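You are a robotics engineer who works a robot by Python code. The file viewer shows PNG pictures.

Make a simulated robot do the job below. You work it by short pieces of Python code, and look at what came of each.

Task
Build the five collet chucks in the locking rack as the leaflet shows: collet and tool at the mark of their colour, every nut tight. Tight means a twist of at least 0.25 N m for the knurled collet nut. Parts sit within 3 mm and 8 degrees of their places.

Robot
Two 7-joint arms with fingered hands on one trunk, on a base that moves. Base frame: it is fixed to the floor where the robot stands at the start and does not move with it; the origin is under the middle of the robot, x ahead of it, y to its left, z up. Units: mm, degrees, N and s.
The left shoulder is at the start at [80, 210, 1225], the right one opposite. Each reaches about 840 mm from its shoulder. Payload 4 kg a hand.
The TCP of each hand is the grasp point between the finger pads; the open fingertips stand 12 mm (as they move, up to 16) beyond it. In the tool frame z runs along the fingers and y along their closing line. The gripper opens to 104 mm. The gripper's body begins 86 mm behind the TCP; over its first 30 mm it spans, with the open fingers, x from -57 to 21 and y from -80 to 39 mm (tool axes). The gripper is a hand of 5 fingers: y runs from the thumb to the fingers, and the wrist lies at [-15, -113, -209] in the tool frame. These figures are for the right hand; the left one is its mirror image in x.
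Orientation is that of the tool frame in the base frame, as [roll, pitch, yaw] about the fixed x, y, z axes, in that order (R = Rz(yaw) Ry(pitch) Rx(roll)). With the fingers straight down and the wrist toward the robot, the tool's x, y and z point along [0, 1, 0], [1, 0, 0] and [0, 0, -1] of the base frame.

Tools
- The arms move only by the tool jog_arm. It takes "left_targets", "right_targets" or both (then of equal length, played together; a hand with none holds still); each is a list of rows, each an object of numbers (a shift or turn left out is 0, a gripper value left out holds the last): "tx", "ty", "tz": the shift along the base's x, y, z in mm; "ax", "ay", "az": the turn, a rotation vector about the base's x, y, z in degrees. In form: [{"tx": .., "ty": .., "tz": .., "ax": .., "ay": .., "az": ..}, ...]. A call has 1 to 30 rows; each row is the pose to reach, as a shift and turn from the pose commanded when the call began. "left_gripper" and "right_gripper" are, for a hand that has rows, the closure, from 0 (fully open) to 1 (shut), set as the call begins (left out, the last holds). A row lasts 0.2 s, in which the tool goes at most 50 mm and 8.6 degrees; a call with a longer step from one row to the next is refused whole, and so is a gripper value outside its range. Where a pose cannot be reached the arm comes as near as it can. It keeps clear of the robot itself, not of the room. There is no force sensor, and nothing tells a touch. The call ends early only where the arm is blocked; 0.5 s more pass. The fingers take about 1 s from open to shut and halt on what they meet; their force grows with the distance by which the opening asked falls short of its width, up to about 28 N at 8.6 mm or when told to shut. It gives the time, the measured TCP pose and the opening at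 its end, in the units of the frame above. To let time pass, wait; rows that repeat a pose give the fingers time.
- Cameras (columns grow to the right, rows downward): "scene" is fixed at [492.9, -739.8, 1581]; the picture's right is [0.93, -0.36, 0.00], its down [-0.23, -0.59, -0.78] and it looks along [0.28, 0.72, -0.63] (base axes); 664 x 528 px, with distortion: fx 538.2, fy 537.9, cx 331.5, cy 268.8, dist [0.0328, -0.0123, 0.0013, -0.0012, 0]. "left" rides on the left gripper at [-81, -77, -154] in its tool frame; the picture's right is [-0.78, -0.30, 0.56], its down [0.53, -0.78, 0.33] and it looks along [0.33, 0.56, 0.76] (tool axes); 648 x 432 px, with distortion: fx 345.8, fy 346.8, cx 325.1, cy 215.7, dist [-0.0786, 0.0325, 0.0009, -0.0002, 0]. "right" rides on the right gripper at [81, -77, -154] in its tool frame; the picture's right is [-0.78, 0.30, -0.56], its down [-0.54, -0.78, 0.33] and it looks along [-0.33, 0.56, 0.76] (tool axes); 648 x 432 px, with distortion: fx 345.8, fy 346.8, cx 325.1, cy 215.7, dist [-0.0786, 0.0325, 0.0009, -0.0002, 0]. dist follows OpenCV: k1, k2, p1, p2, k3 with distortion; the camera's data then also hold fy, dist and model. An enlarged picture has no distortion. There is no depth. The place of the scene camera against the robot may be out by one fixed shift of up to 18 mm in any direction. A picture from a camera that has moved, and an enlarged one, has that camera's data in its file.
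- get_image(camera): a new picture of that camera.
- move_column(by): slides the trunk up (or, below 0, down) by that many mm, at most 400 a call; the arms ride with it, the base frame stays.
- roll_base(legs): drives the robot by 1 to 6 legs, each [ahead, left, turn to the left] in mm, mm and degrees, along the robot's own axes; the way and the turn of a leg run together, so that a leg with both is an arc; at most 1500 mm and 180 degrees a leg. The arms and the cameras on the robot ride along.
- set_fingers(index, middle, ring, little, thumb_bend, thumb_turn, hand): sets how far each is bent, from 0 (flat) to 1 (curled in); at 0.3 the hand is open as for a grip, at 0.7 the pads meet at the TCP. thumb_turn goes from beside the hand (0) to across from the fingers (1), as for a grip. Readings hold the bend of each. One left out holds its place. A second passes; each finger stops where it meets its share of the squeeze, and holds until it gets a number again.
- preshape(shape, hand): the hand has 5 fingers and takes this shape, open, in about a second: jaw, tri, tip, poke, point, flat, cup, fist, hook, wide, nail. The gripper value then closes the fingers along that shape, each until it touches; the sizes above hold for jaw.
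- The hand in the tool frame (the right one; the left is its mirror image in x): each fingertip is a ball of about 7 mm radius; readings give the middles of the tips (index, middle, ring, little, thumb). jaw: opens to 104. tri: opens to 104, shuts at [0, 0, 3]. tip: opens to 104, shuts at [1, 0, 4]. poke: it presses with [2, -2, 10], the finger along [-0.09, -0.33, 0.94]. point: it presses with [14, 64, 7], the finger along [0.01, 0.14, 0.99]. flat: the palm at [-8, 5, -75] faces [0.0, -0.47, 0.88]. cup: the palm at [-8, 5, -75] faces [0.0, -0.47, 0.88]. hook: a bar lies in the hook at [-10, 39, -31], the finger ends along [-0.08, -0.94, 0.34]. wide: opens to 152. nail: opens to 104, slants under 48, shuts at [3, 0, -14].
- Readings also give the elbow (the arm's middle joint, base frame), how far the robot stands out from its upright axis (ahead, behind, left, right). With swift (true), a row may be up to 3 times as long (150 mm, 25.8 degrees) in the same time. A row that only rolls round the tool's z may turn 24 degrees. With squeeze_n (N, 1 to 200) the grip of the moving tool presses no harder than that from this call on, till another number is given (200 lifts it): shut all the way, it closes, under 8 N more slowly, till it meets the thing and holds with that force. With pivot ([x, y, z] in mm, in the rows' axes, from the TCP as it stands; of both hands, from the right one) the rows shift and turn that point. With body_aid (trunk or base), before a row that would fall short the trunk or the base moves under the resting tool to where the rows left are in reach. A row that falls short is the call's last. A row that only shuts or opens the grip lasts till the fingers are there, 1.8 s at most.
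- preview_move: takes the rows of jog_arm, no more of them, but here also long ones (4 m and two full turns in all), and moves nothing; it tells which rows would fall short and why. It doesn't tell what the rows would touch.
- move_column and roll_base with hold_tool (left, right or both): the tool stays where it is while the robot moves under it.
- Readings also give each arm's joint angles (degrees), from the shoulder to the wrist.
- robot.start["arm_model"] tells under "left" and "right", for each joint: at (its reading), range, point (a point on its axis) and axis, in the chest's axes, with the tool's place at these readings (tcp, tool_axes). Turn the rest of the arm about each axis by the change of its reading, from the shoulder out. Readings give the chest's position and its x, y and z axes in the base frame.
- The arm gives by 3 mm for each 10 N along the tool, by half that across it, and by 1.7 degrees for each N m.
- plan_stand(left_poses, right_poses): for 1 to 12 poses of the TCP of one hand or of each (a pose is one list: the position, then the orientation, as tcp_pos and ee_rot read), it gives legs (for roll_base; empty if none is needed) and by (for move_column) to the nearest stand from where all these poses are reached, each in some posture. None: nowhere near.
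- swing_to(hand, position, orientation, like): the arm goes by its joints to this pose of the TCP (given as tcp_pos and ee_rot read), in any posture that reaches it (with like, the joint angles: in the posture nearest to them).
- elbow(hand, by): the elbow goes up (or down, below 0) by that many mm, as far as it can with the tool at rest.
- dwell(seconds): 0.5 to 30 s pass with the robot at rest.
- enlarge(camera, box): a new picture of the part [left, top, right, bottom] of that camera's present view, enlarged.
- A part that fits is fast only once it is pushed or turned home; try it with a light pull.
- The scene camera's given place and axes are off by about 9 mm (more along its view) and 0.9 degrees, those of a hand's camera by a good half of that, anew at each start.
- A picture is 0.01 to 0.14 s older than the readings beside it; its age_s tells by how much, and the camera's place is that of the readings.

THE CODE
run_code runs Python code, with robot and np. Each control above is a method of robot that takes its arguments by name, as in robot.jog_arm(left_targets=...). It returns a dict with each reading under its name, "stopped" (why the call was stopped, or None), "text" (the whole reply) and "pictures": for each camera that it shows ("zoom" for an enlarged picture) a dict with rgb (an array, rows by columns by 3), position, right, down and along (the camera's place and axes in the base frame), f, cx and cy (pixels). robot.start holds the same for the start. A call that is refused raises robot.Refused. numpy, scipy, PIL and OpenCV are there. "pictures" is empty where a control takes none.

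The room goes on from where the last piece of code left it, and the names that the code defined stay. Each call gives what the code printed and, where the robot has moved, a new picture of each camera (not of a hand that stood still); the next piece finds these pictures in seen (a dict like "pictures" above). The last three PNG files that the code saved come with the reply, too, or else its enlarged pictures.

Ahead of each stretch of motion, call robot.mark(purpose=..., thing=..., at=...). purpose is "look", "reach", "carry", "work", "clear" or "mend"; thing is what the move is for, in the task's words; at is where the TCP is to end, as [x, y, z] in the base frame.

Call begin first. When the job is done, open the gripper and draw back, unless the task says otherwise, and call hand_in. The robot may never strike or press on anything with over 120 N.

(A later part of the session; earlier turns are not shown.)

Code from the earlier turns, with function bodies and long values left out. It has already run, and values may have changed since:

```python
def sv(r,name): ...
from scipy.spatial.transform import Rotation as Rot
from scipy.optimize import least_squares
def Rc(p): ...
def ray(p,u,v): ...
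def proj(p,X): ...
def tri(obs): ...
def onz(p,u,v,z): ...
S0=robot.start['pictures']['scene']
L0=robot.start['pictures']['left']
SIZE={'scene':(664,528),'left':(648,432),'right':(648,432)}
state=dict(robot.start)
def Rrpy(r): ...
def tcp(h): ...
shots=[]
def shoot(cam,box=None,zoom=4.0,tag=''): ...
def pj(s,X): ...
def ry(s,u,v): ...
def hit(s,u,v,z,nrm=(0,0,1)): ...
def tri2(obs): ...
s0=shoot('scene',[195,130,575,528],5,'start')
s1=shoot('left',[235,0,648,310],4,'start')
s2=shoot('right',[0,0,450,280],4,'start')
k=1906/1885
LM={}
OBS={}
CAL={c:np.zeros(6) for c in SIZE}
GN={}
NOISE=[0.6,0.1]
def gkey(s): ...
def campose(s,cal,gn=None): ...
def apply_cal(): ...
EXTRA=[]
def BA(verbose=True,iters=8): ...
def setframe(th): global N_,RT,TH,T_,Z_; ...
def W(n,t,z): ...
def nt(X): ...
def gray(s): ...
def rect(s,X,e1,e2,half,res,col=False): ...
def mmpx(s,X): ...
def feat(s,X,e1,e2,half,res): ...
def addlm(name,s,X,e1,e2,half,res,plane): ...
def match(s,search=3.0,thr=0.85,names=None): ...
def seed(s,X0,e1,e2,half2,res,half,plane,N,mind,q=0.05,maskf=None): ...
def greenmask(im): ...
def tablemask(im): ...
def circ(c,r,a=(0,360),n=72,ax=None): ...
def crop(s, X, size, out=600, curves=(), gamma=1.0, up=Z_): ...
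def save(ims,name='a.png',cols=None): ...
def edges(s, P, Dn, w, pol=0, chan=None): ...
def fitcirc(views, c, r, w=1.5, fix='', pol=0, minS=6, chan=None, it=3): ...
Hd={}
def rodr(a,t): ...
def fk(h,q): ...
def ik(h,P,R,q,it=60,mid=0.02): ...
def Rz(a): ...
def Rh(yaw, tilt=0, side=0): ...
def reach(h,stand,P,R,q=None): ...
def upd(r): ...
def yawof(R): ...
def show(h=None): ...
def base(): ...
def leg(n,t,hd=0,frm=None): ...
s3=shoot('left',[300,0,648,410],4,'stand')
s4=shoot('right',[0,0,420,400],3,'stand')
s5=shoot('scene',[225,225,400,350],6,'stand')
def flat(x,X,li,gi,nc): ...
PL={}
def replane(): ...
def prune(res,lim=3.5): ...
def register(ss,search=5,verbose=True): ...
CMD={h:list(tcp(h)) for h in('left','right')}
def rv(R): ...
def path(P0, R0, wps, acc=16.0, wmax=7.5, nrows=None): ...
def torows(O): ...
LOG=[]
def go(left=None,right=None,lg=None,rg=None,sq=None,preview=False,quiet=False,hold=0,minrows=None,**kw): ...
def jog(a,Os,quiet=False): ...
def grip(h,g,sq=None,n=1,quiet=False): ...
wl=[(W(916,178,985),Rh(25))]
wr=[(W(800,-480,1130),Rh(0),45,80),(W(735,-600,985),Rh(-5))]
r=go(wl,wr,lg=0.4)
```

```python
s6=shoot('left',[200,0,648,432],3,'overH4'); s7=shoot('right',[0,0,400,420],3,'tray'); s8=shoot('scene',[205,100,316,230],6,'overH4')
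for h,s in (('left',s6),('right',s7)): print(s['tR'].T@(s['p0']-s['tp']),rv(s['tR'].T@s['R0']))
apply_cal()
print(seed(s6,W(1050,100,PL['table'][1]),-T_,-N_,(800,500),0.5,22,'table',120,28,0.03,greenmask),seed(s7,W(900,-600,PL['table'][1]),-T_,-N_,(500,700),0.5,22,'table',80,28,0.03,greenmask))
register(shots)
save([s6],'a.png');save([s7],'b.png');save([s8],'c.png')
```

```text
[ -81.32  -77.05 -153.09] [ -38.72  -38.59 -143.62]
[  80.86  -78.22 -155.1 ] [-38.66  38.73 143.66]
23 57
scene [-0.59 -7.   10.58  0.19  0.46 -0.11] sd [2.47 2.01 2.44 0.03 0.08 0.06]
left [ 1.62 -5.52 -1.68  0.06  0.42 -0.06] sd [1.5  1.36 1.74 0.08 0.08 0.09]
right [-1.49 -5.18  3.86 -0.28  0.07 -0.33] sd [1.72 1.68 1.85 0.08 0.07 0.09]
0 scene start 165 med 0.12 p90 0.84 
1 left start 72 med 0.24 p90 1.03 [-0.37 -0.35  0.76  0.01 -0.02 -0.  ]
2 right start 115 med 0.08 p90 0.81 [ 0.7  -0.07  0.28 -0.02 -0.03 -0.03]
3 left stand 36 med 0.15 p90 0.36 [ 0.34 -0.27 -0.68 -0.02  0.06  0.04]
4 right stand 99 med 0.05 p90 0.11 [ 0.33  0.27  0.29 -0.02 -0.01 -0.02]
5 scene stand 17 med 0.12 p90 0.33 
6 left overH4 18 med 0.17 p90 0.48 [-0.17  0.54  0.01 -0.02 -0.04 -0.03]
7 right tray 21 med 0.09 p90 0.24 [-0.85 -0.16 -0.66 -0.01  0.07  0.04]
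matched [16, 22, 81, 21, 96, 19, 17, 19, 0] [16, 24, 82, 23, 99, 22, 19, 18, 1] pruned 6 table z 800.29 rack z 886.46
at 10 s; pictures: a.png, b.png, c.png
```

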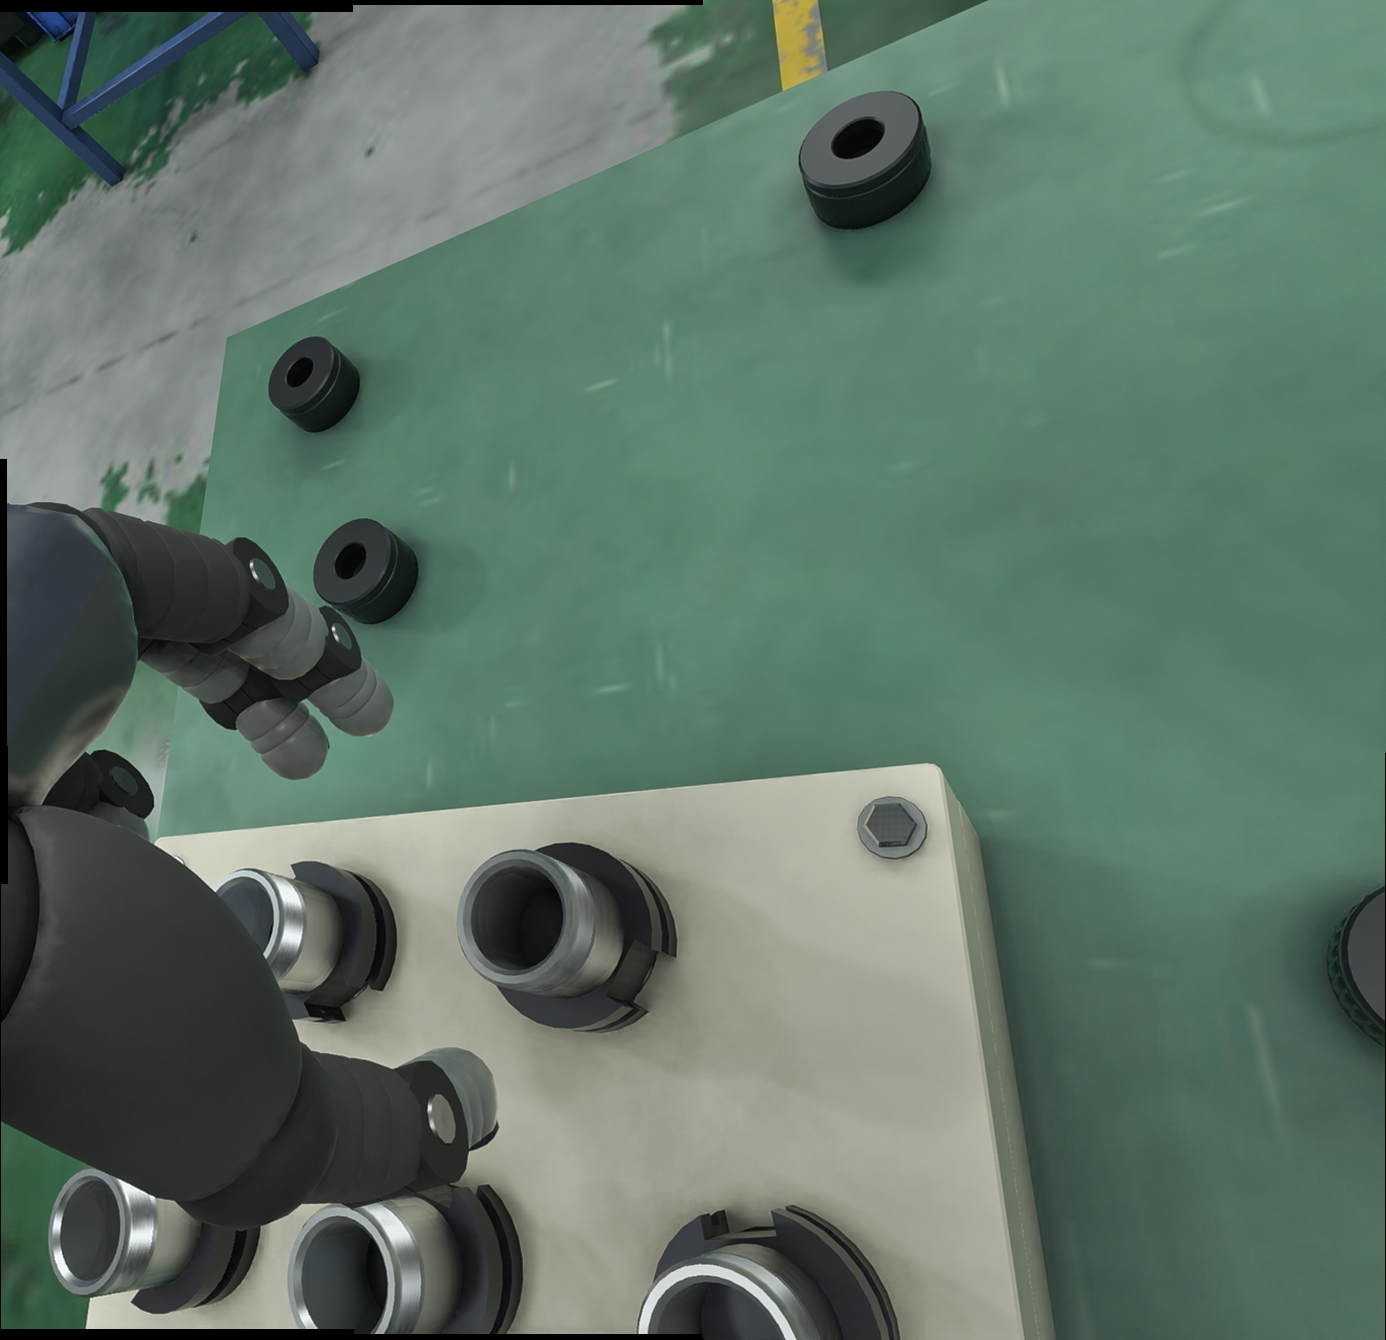

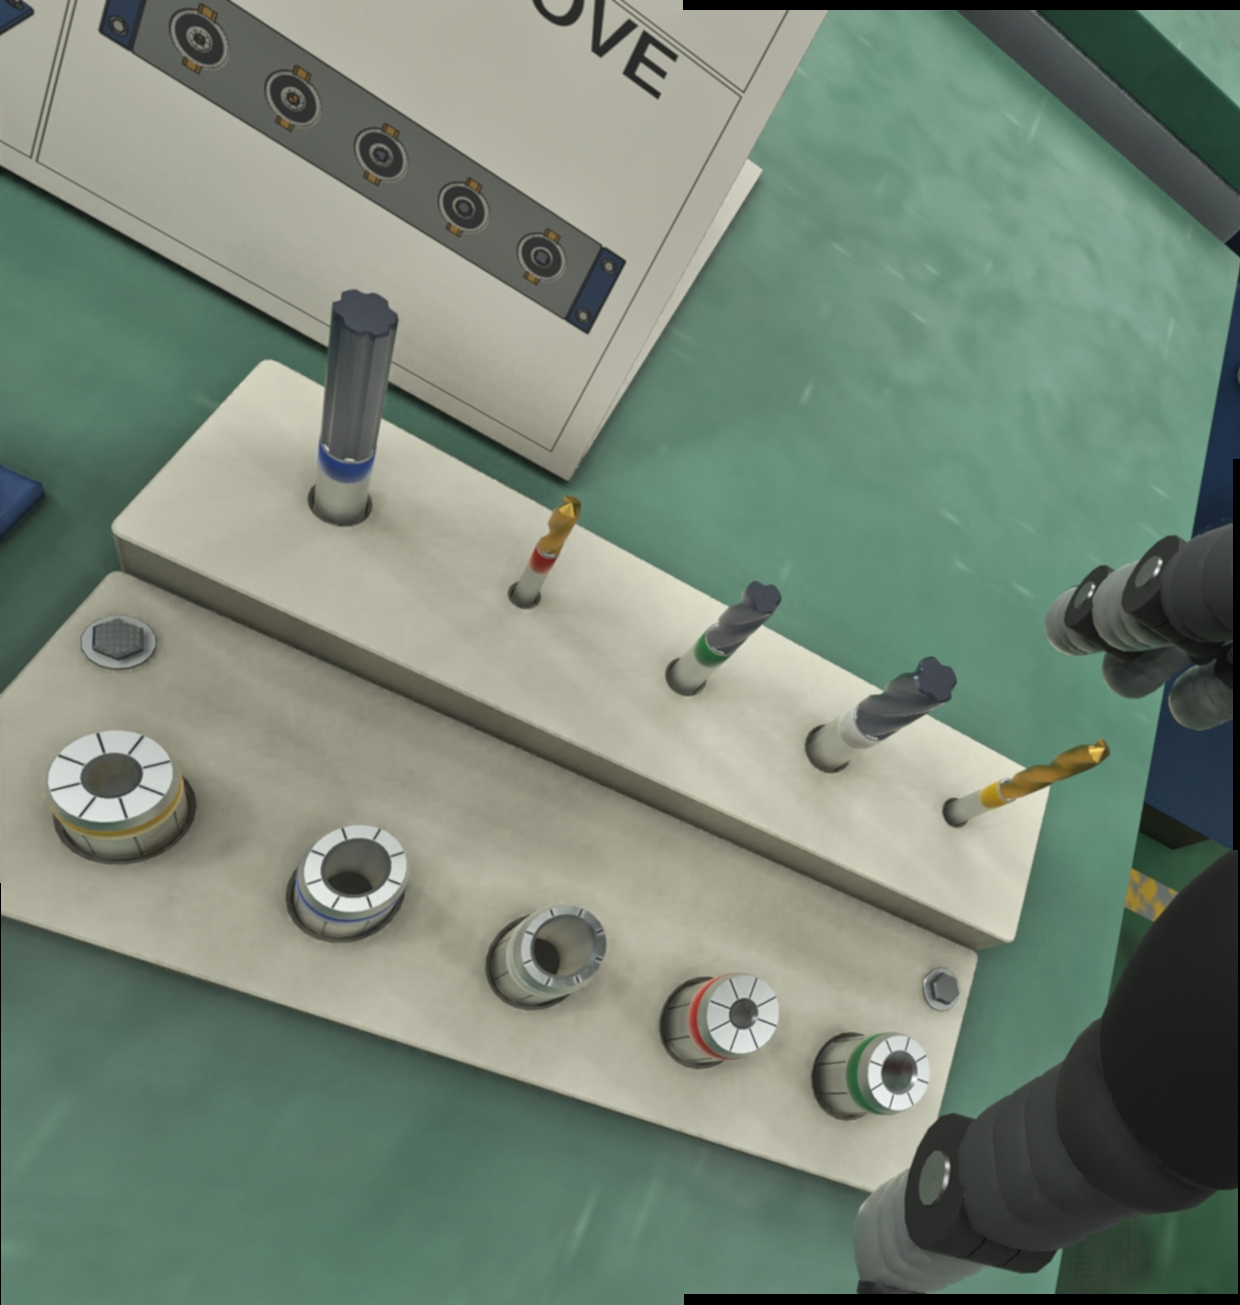

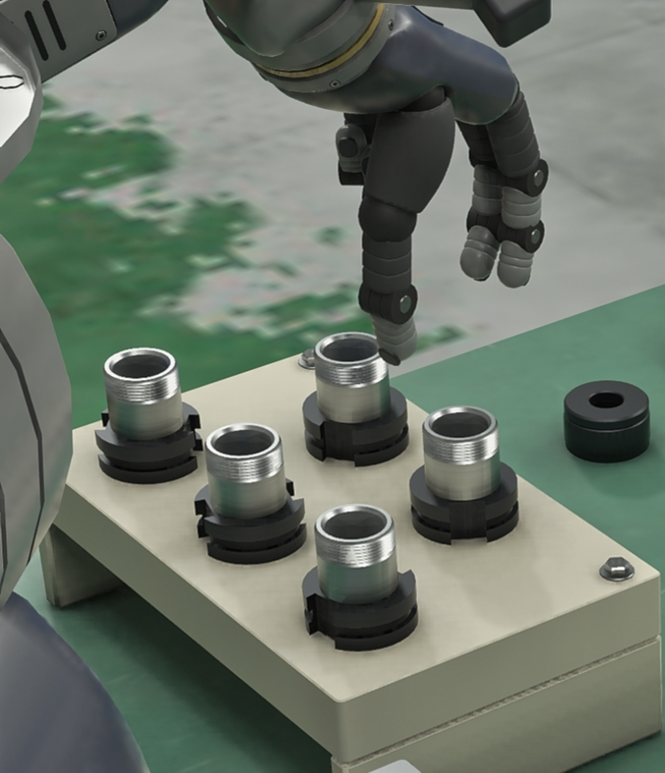

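```python
s6['tips']=np.array(state['left_fingertips']);s7['tips']=np.array(state['right_fingertips'])
s1['tips']=s3['tips']=np.array(robot.start['left_fingertips']);s2['tips']=s4['tips']=np.array(robot.start['right_fingertips'])
MOUNT={}
for h in('left','right'):
    ss=[s for s in shots if s['cam']==h];MOUNT[h]=(np.array([-81. if h=='left' else 81.,-77,-154]),Rot.from_matrix(np.array([s['tR'].T@s['R0'] for s in ss])).mean().as_matrix())
def fuse(s):
    if s['cam']=='scene' or 'raw' in s: return
    s['raw']=(s['p0'],s['R0'],s['tp'],s['tR']);mp,mR=MOUNT[s['cam']]
    Rt=Rot.from_matrix(np.array([s['R0']@mR.T,s['tR']])).mean().as_matrix();pt=(s['tp']+s['p0']-Rt@mp)/2
    s['tp'],s['tR']=pt,Rt;s['p0'],s['R0']=pt+Rt@mp,Rt@mR
for s in shots: fuse(s)
GN.clear();NOISE[:]=[0.45,0.07];apply_cal();res=BA();replane()
def handpose(s):
    gn=GN.get(gkey(s),np.zeros(6));return s['tp']+gn[:3],Rot.from_rotvec(np.radians(gn[3:])).as_matrix()@s['tR']
def ball(s,X,r,n=28):
    d=X-s['p'];d/=np.linalg.norm(d);return circ(X,r,n=n,ax=d)
ims=[]
for s,hs,ids in((s6,s6,(0,1,4)),(s8,s6,(0,1,4)),(s7,s7,(0,1,4))):
    P,R=handpose(hs)
    for j in ids:
        X=P+R@hs['tips'][j];ims.append(crop(s,X,40,400,[ball(s,X,7)],0.7))
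save(ims,cols=3)
```

```text
scene [-0.85 -6.76 10.62  0.19  0.45 -0.11] sd [2.19 1.92 2.19 0.03 0.07 0.05]
left [ 1.47 -5.43 -1.85  0.03  0.42 -0.06] sd [1.41 1.24 1.68 0.07 0.06 0.07]
right [-2.07 -4.35  3.23 -0.29  0.07 -0.34] sd [1.59 1.51 1.78 0.06 0.05 0.07]
0 scene start 165 med 0.11 p90 0.74 
1 left start 72 med 0.23 p90 1.09 [-0.22 -0.19  0.43 -0.01 -0.02 -0.  ]
2 right start 115 med 0.09 p90 0.79 [ 0.45 -0.02 -0.24 -0.03 -0.01  0.05]
3 left stand 36 med 0.13 p90 0.31 [ 0.18 -0.06 -0.38 -0.01  0.07  0.02]
4 right stand 99 med 0.05 p90 0.10 [ 0.06  0.3   0.15 -0.01  0.03 -0.07]
5 scene stand 17 med 0.12 p90 0.29 
6 left overH4 18 med 0.11 p90 0.24 [-0.04  0.23  0.    0.01 -0.04 -0.02]
7 right tray 21 med 0.11 p90 0.23 [-0.44 -0.28  0.03  0.01  0.    0.02]
at 10 s; pictures: a.png
```

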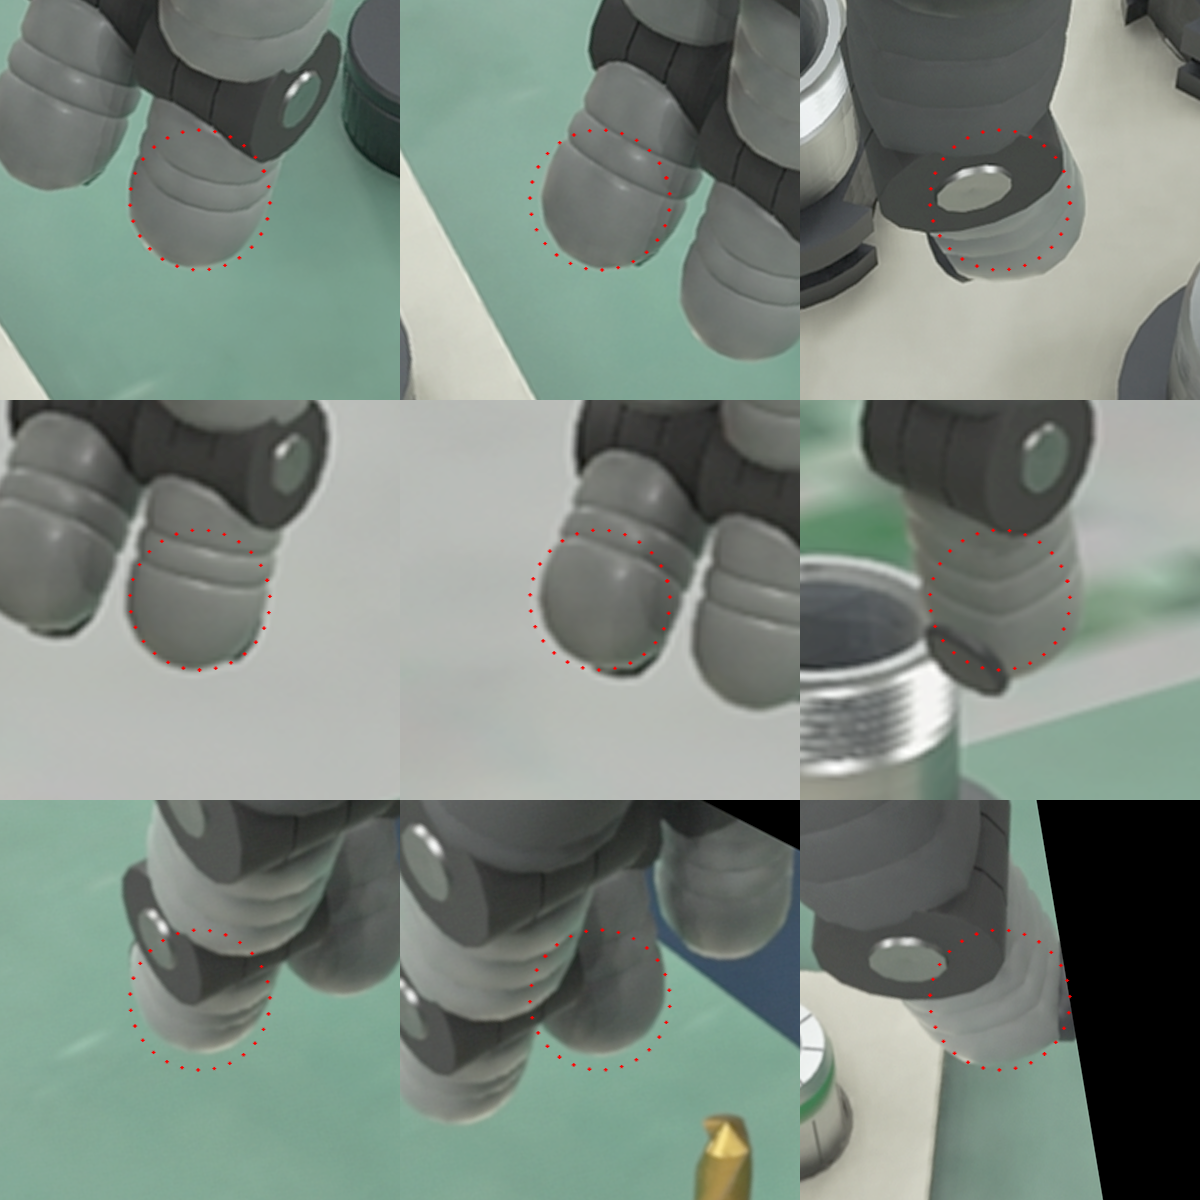

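```python
def sil(s,c,r,z0,z1,w=1.5,ax=Z_,pol=0,chan=None,n=24,minS=4):
    d=c-s['p'];e=np.cross(d,ax);e/=np.linalg.norm(e);zz=np.linspace(z0,z1,n);C=c+zz[:,None]*ax;out=[]
    m=np.cross(ax,e)
    for sg in(-1,1):
        uv,st=edges(s,C+sg*r*e,np.tile(sg*e,(n,1)),w,pol,chan)
        dd=np.c_[(uv-[s['cx'],s['cy']])/s['f'],np.ones(n)]@s['R'].T;P=s['p']+dd*(((c-s['p'])@m)/(dd@m))[:,None]
        o=(P-c)@e;o[st<minS]=np.nan;out.append(o)
    a,b=np.nanmedian(out[0]),np.nanmedian(out[1]);q=np.nanmedian(abs(out[0]-a))+np.nanmedian(abs(out[1]-b))
    return e,(a+b)/2,(b-a)/2,q
def axisfit(views,c,r,z0,z1,w=1.5,verbose=True,**kw):
    c=np.array(c,float)
    for ww in(w,min(w,0.8)):
        o=[sil(s,c,r,z0,z1,ww,**kw) for s in views];A=np.array([x[0][:2] for x in o]);b=np.array([x[1] for x in o]);ok=np.isfinite(b)
        d=np.linalg.solve(A[ok].T@A[ok]+1e-3*np.eye(2),A[ok].T@b[ok]);c[:2]+=d
    if verbose: print('   res',b-A@d,'r',np.array([x[2] for x in o]),'q',np.array([x[3] for x in o]))
    return c
HV=dict(H1=[s0,s1,s3],H2=[s0,s3,s6],H3=[s0,s1,s3],H4=[s0,s1,s3,s6],H5=[s0,s3])
for n,uv,u0 in zip(['H1','H2','H3','H4','H5'],[(766,1266),(535,1376),(325,1477),(536,1111),(338,1219)],[(346,289),(255,221),(168,156),(434,206),(343,144)]):
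    X,e=tri2([(s3,*uv),(s0,u0[0]*k,u0[1]*k)]);c=axisfit(HV[n],X,15.9,-12,-3,2);Hd[n]=c;print(n,nt(X),e,nt(c))
zr=PL['rack'][1]
TP=[]
for j in range(5):
    mk=nt(LM['lab'+'rygbw'[j]]['X']);vs=[s for s,ok in((s5,1),(s1,j<3),(s2,j>0)) if ok]
    c,r,q=fitcirc([(s,(-150,150)) for s in vs],W(mk[0]+46.3,mk[1],zr),17.0,1.0,fix='z');TP.append(c);print(j,mk,nt(c),r,q)
save([crop(s,Hd[n]-[0,0,22],75,400,[circ(Hd[n],15.9,n=40),circ(Hd[n]-[0,0,45.5],23,n=40)],0.55) for s in (s0,s3) for n in Hd]+[crop(s5,c,60,400,[circ(c,17.2,n=30)],0.7) for c in TP],cols=5)
```

```text
res [ 0.01  0.02 -0.03] r [15.58 15.66 15.38] q [0.05 0.4  0.1 ]
H1 [839.08 138.26 923.1 ] [0.52, 0.52] [838.68 137.9  923.1 ]
code20:9: RuntimeWarning: All-NaN slice encountered
  a,b=np.nanmedian(out[0]),np.nanmedian(out[1]);q=np.nanmedian(abs(out[0]-a))+np.nanmedian(abs(out[1]-b))
   res [ 0.02 -0.02   nan] r [15.85 15.8    nan] q [0.2 0.1 nan]
H2 [838.66 220.86 924.19] [0.29, 0.29] [837.59 220.39 924.19]
   res [-0.03  0.    0.03] r [15.84 15.59 16.02] q [0.07 0.25 0.05]
H3 [837.8  305.03 925.79] [0.01, 0.01] [837.69 305.06 925.79]
   res [-0.16  0.17 -0.15  0.2 ] r [15.71 15.63 16.05 16.1 ] q [0.08 0.12 0.   0.  ]
H4 [917.38 177.85 924.87] [0.47, 0.47] [917.92 178.17 924.87]
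   res [ 0. -0.] r [15.64 15.9 ] q [0.08 0.1 ]
H5 [917.35 262.25 925.04] [0.36, 0.36] [916.62 261.88 925.04]
0 [702.61  -7.86 880.35] [748.09  -8.06 886.59] 17.252085981099444 (139, 0.06)
1 [702.58 -85.89 880.72] [748.01 -86.07 886.59] 17.250142322196314 (247, 0.06)
2 [ 702.56 -164.3   881.53] [ 747.99 -164.08  886.59] 17.25021978348324 (243, 0.07)
3 [ 702.56 -242.03  881.67] [ 747.95 -242.15  886.59] 17.23556048927121 (165, 0.06)
4 [ 702.51 -319.76  882.03] [ 747.94 -320.18  886.59] 17.232573451930765 (165, 0.08)
at 10 s; pictures: a.png
```

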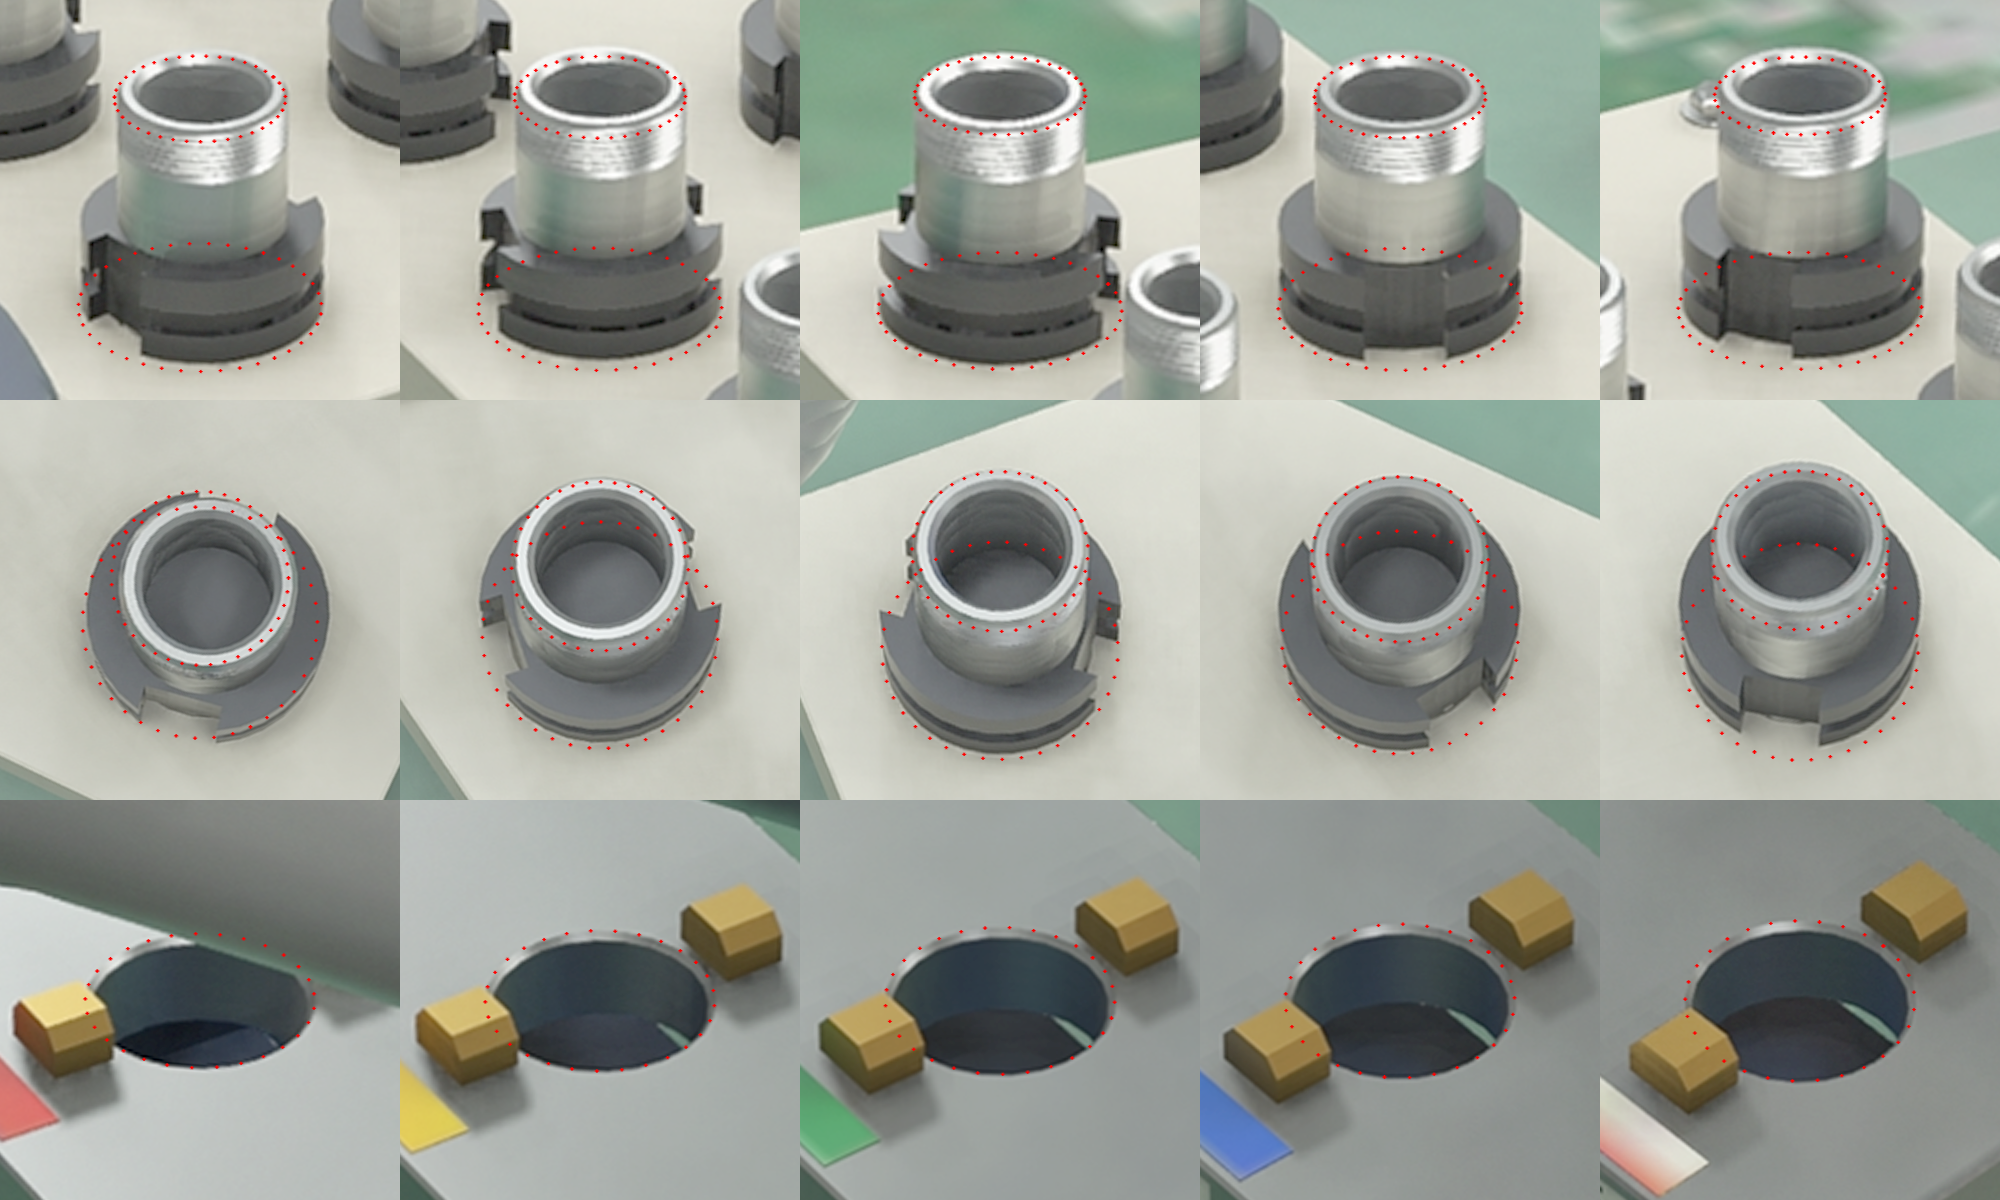

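```python
import warnings;warnings.filterwarnings('ignore')
def arcpts(s,c,r,side,ax=Z_,n=60):
    d=s['p']-c;m=d-ax*(d@ax);m/=np.linalg.norm(m);e=np.cross(ax,m)
    a=dict(near=(-80,80),far=(100,260),all=(0,355))[side] if isinstance(side,str) else side
    th=np.radians(np.linspace(a[0],a[1],n));D=np.cos(th)[:,None]*m+np.sin(th)[:,None]*e;return c+r*D,D
def fitbody(views,c,arcs,ws=(2.0,1.0,0.6),free='xyz',ax=Z_,minS=8,tiltsd=None,zsd=None):
    # arcs: (r,dz,side,pol[,chan]); returns centre, axis, info
    x=np.r_[c,ax[0]/ax[2]*30,ax[1]/ax[2]*30];x0=x.copy();fi=[i for i,kk in enumerate('xyzab') if kk in free]
    AX=lambda y:np.array([y[3]/30,y[4]/30,1])/np.linalg.norm([y[3]/30,y[4]/30,1])
    for w in ws:
        E=[];a=AX(x)
        for s in views:
            s,sel=s if isinstance(s,tuple) else (s,None)
            for j,A in enumerate(arcs):
                if sel is not None and j not in sel: continue
                P,D=arcpts(s,x[:3]+A[1]*a,A[0],A[2],a);uv,st=edges(s,P,D,w,A[3],A[4] if len(A)>4 else None);uv=uv[st>minS]
                if len(uv): E.append((s['p'],np.c_[(uv-[s['cx'],s['cy']])/s['f'],np.ones(len(uv))]@s['R'].T,A,(s['id'],j)))
        def parts(y):
            a=AX(y);o=[]
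            for p,d,A,_ in E:
                C=y[:3]+A[1]*a;o.append(np.linalg.norm(p+d*(((C-p)@a)/(d@a))[:,None]-C,axis=1)-A[0])
            return o
        def f(q):
            y=x.copy();y[fi]=q;ex=[]
            if zsd: ex.append((y[2]-x0[2])/zsd*.3)
            if tiltsd: ex+=list((y[3:]-x0[3:])/(30*np.radians(tiltsd))*.3)
            return np.concatenate(parts(y)+[ex])
        x[fi]=least_squares(f,x[fi],loss='cauchy',f_scale=max(0.12,w/6)).x
    return x[:3],AX(x),{e[3]:(len(o),round(float(np.median(o)),2),round(float(np.median(abs(o-np.median(o)))),2)) for e,o in zip(E,parts(x))}
def model(c,arcs,ax=Z_): return [circ(c+A[1]*ax,A[0],n=36,ax=ax) for A in arcs]
for th in(15,15.5,16):
    c,a,q=fitbody(HV['H4'],np.r_[Hd['H4'][:2],882],[(23,0,'near',1),(23,th,'far',1)]);print(th,nt(c),q)
```

```text
15 [918.18 178.46 880.63] {(0, 0): (50, 0.01, 0.01), (0, 1): (14, 0.1, 0.05), (1, 0): (52, -0.02, 0.05), (1, 1): (19, 0.03, 0.15), (3, 0): (51, 0.04, 0.05), (3, 1): (48, 0.18, 0.05), (6, 0): (50, -0.01, 0.04), (6, 1): (18, 0.37, 0.04)}
15.5 [918.17 178.45 880.65] {(0, 0): (50, 0.01, 0.01), (0, 1): (13, 0.1, 0.05), (1, 0): (52, -0.02, 0.05), (1, 1): (19, 0.13, 0.09), (3, 0): (51, 0.03, 0.05), (3, 1): (48, 0.13, 0.05), (6, 0): (50, -0.01, 0.05), (6, 1): (26, 0.35, 0.03)}
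16 [918.16 178.44 880.68] {(0, 0): (50, 0.01, 0.01), (0, 1): (13, 0.09, 0.04), (1, 0): (52, 0.02, 0.05), (1, 1): (20, 0.11, 0.08), (3, 0): (51, 0.03, 0.05), (3, 1): (50, 0.07, 0.06), (6, 0): (50, -0.02, 0.05), (6, 1): (30, 0.32, 0.07)}
at 10 s; pictures: none, as the robot has not moved
```

```python
FL=[(23,0,'near',1),(23,17,'far',1)]
HB={}
for n in Hd:
    c,a,q=fitbody(HV[n],np.r_[Hd[n][:2],880.7],FL);HB[n]=c;print(n,nt(c),q)
def slotyaw(s,c,guess=None,zs=(0.0,),ax=Z_):
    # darkness just inside the flange's lower rim, on the near side and round it
    pass
def slotpts(c,yaw,ax=Z_,hw=8.05):
    o=[]
    for sg in(0,180):
        for s2 in(-1,1):
            a=np.degrees(np.arcsin(hw/23))*s2+yaw+sg;p=circ(c,23,(a,a),1,ax)[0];o+=[p+ax*z for z in np.linspace(0,17,6)]
    return (np.array(o),(0,255,255))
SY=dict(H1=10,H2=-18,H3=-39.5,H4=60.5,H5=35)
HM=[(23,0),(23,17),(15.9,44.2)]
save([crop(s,HB[n]+[0,0,22],65,400,model(HB[n],HM)+[slotpts(HB[n],SY[n])],0.55) for s in (s0,s3) for n in Hd],cols=5)
```

```text
H1 [838.1  135.89 880.74] {(0, 0): (50, 0.02, 0.03), (0, 1): (27, 0.09, 0.05), (1, 0): (52, -0.03, 0.04), (1, 1): (29, 0.08, 0.05), (3, 0): (51, -0.03, 0.05), (3, 1): (46, -0.05, 0.03)}
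H2 [838.08 221.02 880.46] {(0, 0): (52, 0.03, 0.0), (0, 1): (27, 0.07, 0.06), (3, 0): (57, -0.02, 0.05), (3, 1): (40, -0.08, 0.1), (6, 0): (35, -0.03, 0.04), (6, 1): (2, 0.2, 0.13)}
H3 [838.18 305.85 880.56] {(0, 0): (52, 0.02, 0.01), (0, 1): (23, 0.04, 0.05), (1, 0): (49, 0.02, 0.01), (1, 1): (16, 0.02, 0.05), (3, 0): (56, -0.02, 0.04), (3, 1): (30, -0.02, 0.1)}
H4 [918.13 178.4  880.63] {(0, 0): (52, 0.03, 0.0), (0, 1): (39, 0.07, 0.05), (1, 0): (52, -0.02, 0.05), (1, 1): (28, 0.08, 0.05), (3, 0): (50, -0.02, 0.05), (3, 1): (47, -0.08, 0.06), (6, 0): (49, -0.07, 0.05), (6, 1): (31, 0.12, 0.09)}
H5 [918.14 263.45 880.51] {(0, 0): (49, -0.01, 0.01), (0, 1): (31, 0.07, 0.05), (3, 0): (51, 0.01, 0.04), (3, 1): (40, 0.01, 0.03)}
at 10 s; pictures: a.png
```

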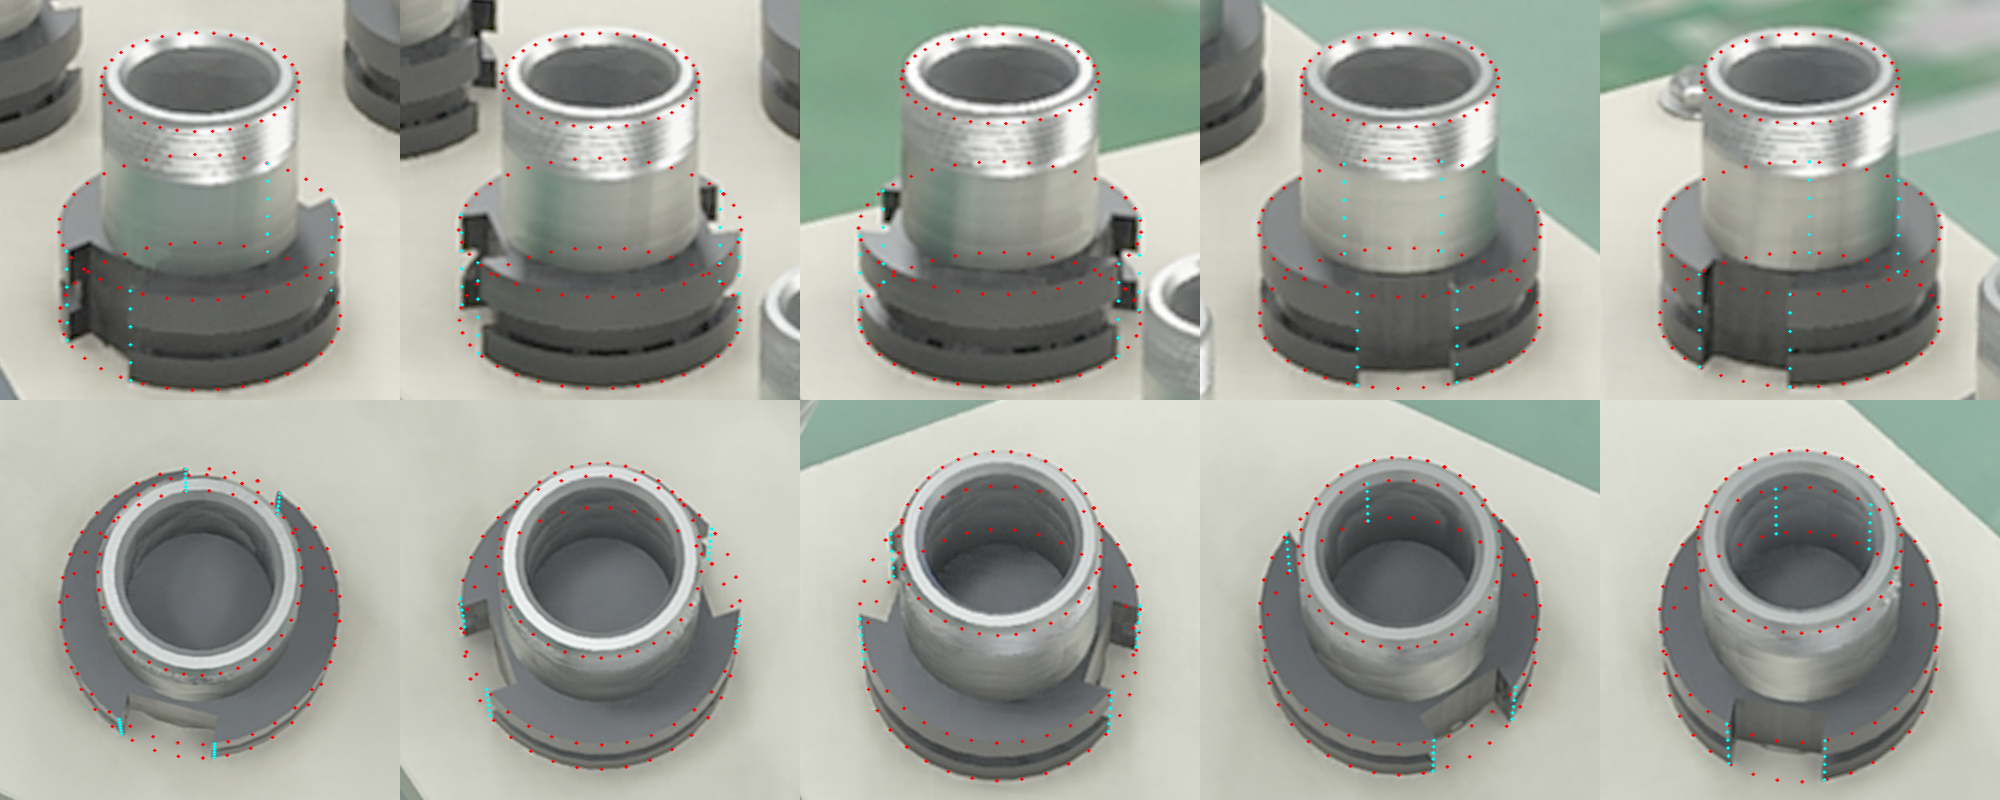

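```python
def sync(h,s): 
    P,R=handpose(s);print('sync',h,nt(P-CMD[h][0]),nt(rv(R@CMD[h][1].T)));CMD[h]=[P,R]
sync('left',s6);sync('right',s7)
GZ=34.0
G=HB['H4']+[0,0,GZ]
robot.mark(purpose='reach',thing='chuck holder',at=G.tolist())
go([(G+[0,0,35],Rh(25),30,10),(G,Rh(25),16)])
grip('left',1.0)
def look(cam,X,size,zoom=None,tag=''):
    # shoot round the 3D point X (size in mm)
    if cam=='scene': p=dict(S0);p['position']=s0['p'];p['right'],p['down'],p['along']=s0['R'].T
    else:
        P,R=tcp(cam);mp,mR=MOUNT[cam];p=dict(L0);tmp=dict(p0=P+R@mp,R0=R@mR);pp,RR=campose(tmp,CAL[cam]);p['position']=pp;p['right'],p['down'],p['along']=RR.T
    X=np.atleast_2d(X);pts=np.concatenate([X+d*size/2 for d in(p['right'],-p['right'],p['down'],-p['down'])]);uv=proj(p,pts);b=np.r_[uv.min(0),uv.max(0)]
    W_,H_=SIZE[cam];zoom=zoom or min(6,max(1,min(W_/(b[2]-b[0]),H_/(b[3]-b[1]))*0.97))
    s=shoot(cam,list(b),zoom,tag);fuse(s);apply_cal()
    if cam!='scene': s['tips']=np.array(state[cam+'_fingertips'])
    return s
a=look('left',G-[0,0,10],90);b=look('scene',G,90)
P,R=handpose(a)
c,ax,q=fitbody([b],HB['H4'],FL,zsd=0.05);print(nt(c-HB['H4']),q)
save([crop(s,G-[0,0,8],90,600,model(HB['H4'],HM)+[slotpts(HB['H4'],SY['H4'])],0.6) for s in(a,b)])
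```

```text
sync left [-1.3  -0.75  1.29] [0.25 0.13 0.03]
sync right [-1.21 -0.6   1.01] [ 0.11 -0.18 -0.04]
left rows 5 t 10.9 ntz [916.92 178.42 915.  ] ypr [24.95  0.1  -0.1 ] err [-1.21  0.02  0.37] [-0.13  0.05 -0.05] open 62.3 q [45.5, 34.4, -49.8, 74.8, 7.9, -65.2, 30.5]
left rows 1 t 13.2 ntz [916.64 178.19 914.9 ] ypr [24.85  0.1  -0.1 ] err [-1.49 -0.21  0.27] [-0.13  0.05 -0.15] open 20.6 q [45.6, 34.3, -49.8, 74.9, 7.9, -65.1, 30.5]
  tips [[-9.5, 16.7, 4.0], [9.7, 17.1, 3.3], [24.9, -6.6, -60.1], [36.6, -8.9, -66.1], [0.9, -20.1, 2.2]] [0.63, 0.62, 0.98, 0.99, 0.59, 1.0]
[-0.93 -0.69  0.  ] {(10, 0): (47, -0.02, 0.04), (10, 1): (32, 0.12, 0.1)}
at 13 s; pictures: scene, left, a.png
```

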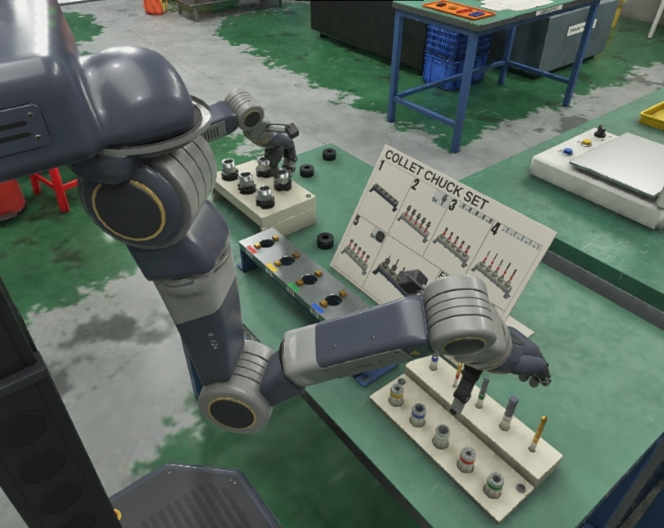

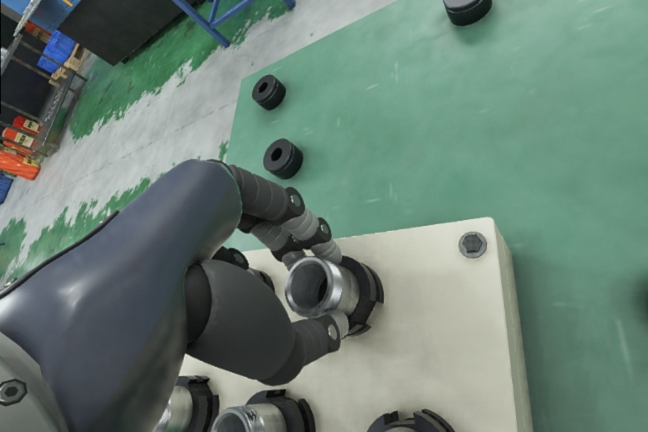

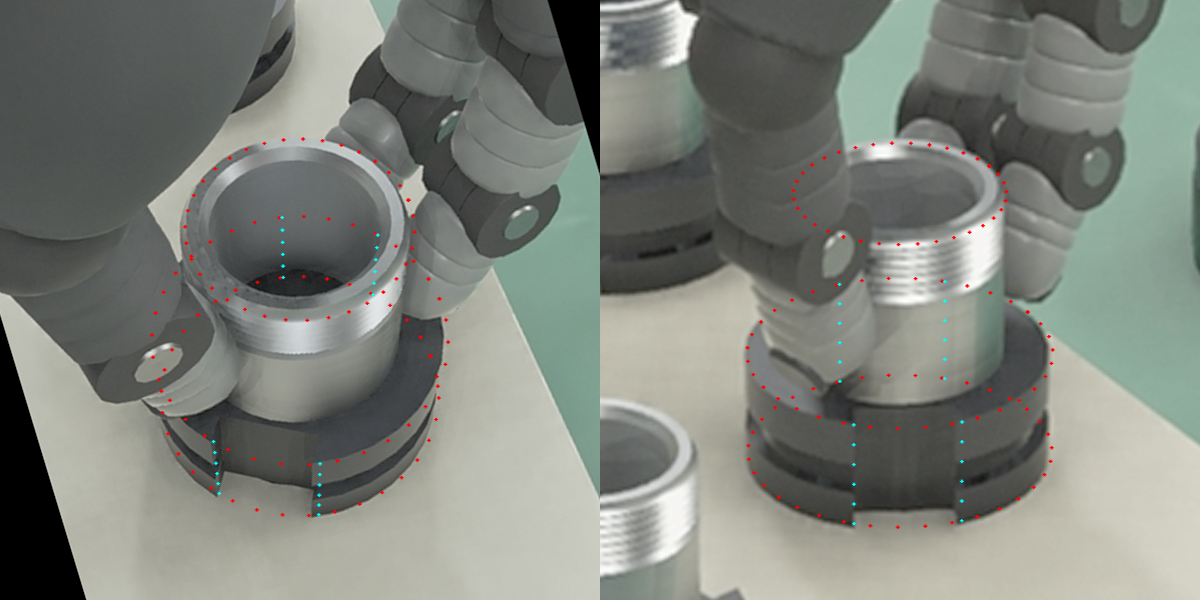

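```python
yw=25-SY['H4']
A=TP[4]+[0,0,GZ+98]
wl=[(G+[0,0,30],Rh(25),22,0),(G+[0,0,160],Rh(25),45,65),(np.r_[A[:2],1085],Rh(yw),45,60),(A,Rh(yw),30)]
robot.mark(purpose='carry',thing='chuck holder to T5',at=(TP[4]+[0,0,GZ+2]).tolist())
go(wl,preview=True)
r=go(wl);print(state['left_fingertips'])
a=shoot('left',[230,0,648,432],3,'overT5');fuse(a);a['tips']=np.array(state['left_fingertips']);register([a])
b=look('scene',A-[0,0,55],130)
save([a],'a.png');save([crop(s,A-[0,0,55],170,700,[],0.7) for s in (a,b)],'b.png')
```

```text
19 every row is in reach
left fingertips at the last pose, as now bent (base frame): [[820.0, -106.0, 1015.0], [827.0, -88.0, 1016.0], [810.0, -65.0, 1079.0], [812.0, -54.0, 1085.0], [790.0, -84.0, 1017.0]]
left rows 19 t 18.2 ntz [ 747.84 -319.9  1017.9 ] ypr [-35.35   0.2   -0.3 ] err [-0.11  0.29 -0.69] [-0.13  0.34  0.15] open 19.1 q [-7.1, 46.9, -62.9, 91.8, 19.3, -82.8, 41.0]
[[-9.0, 17.2, 3.8], [9.7, 17.7, 3.6], [24.5, -4.1, -64.6], [36.9, -4.5, -68.9], [0.3, -19.9, 2.2]]
scene [-3.33 -6.31 10.74  0.21  0.52 -0.06] sd [1.27 1.71 1.62 0.02 0.05 0.04]
left [ 0.94 -4.66 -2.15  0.09  0.43 -0.01] sd [1.27 0.95 1.59 0.05 0.05 0.06]
right [-2.99 -3.53  2.41 -0.32  0.09 -0.26] sd [1.32 1.07 1.6  0.05 0.05 0.06]
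0 scene start 165 med 0.12 p90 0.87 
1 left start 72 med 0.25 p90 1.03 [-0.5  -0.14  0.19  0.01  0.01 -0.01]
2 right start 115 med 0.10 p90 0.74 [ 0.49  0.03 -0.24 -0.02 -0.    0.06]
3 left stand 36 med 0.15 p90 0.36 [ 0.06 -0.26 -0.61  0.    0.09  0.01]
4 right stand 99 med 0.06 p90 0.15 [ 0.25  0.23  0.19 -0.01  0.02 -0.08]
5 scene stand 17 med 0.13 p90 0.35 
6 left overH4 18 med 0.17 p90 0.49 [ 0.08  0.34 -0.25  0.01 -0.02 -0.04]
7 right tray 27 med 0.14 p90 0.28 [-0.69 -0.25 -0.01  0.01 -0.    0.02]
11 left overT5 42 med 0.11 p90 0.28 [ 0.31  0.02  0.74 -0.06 -0.05  0.04]
matched [43] [42] pruned 0 table z 800.38 rack z 886.46
at 18 s; pictures: scene, left, a.png, b.png
```

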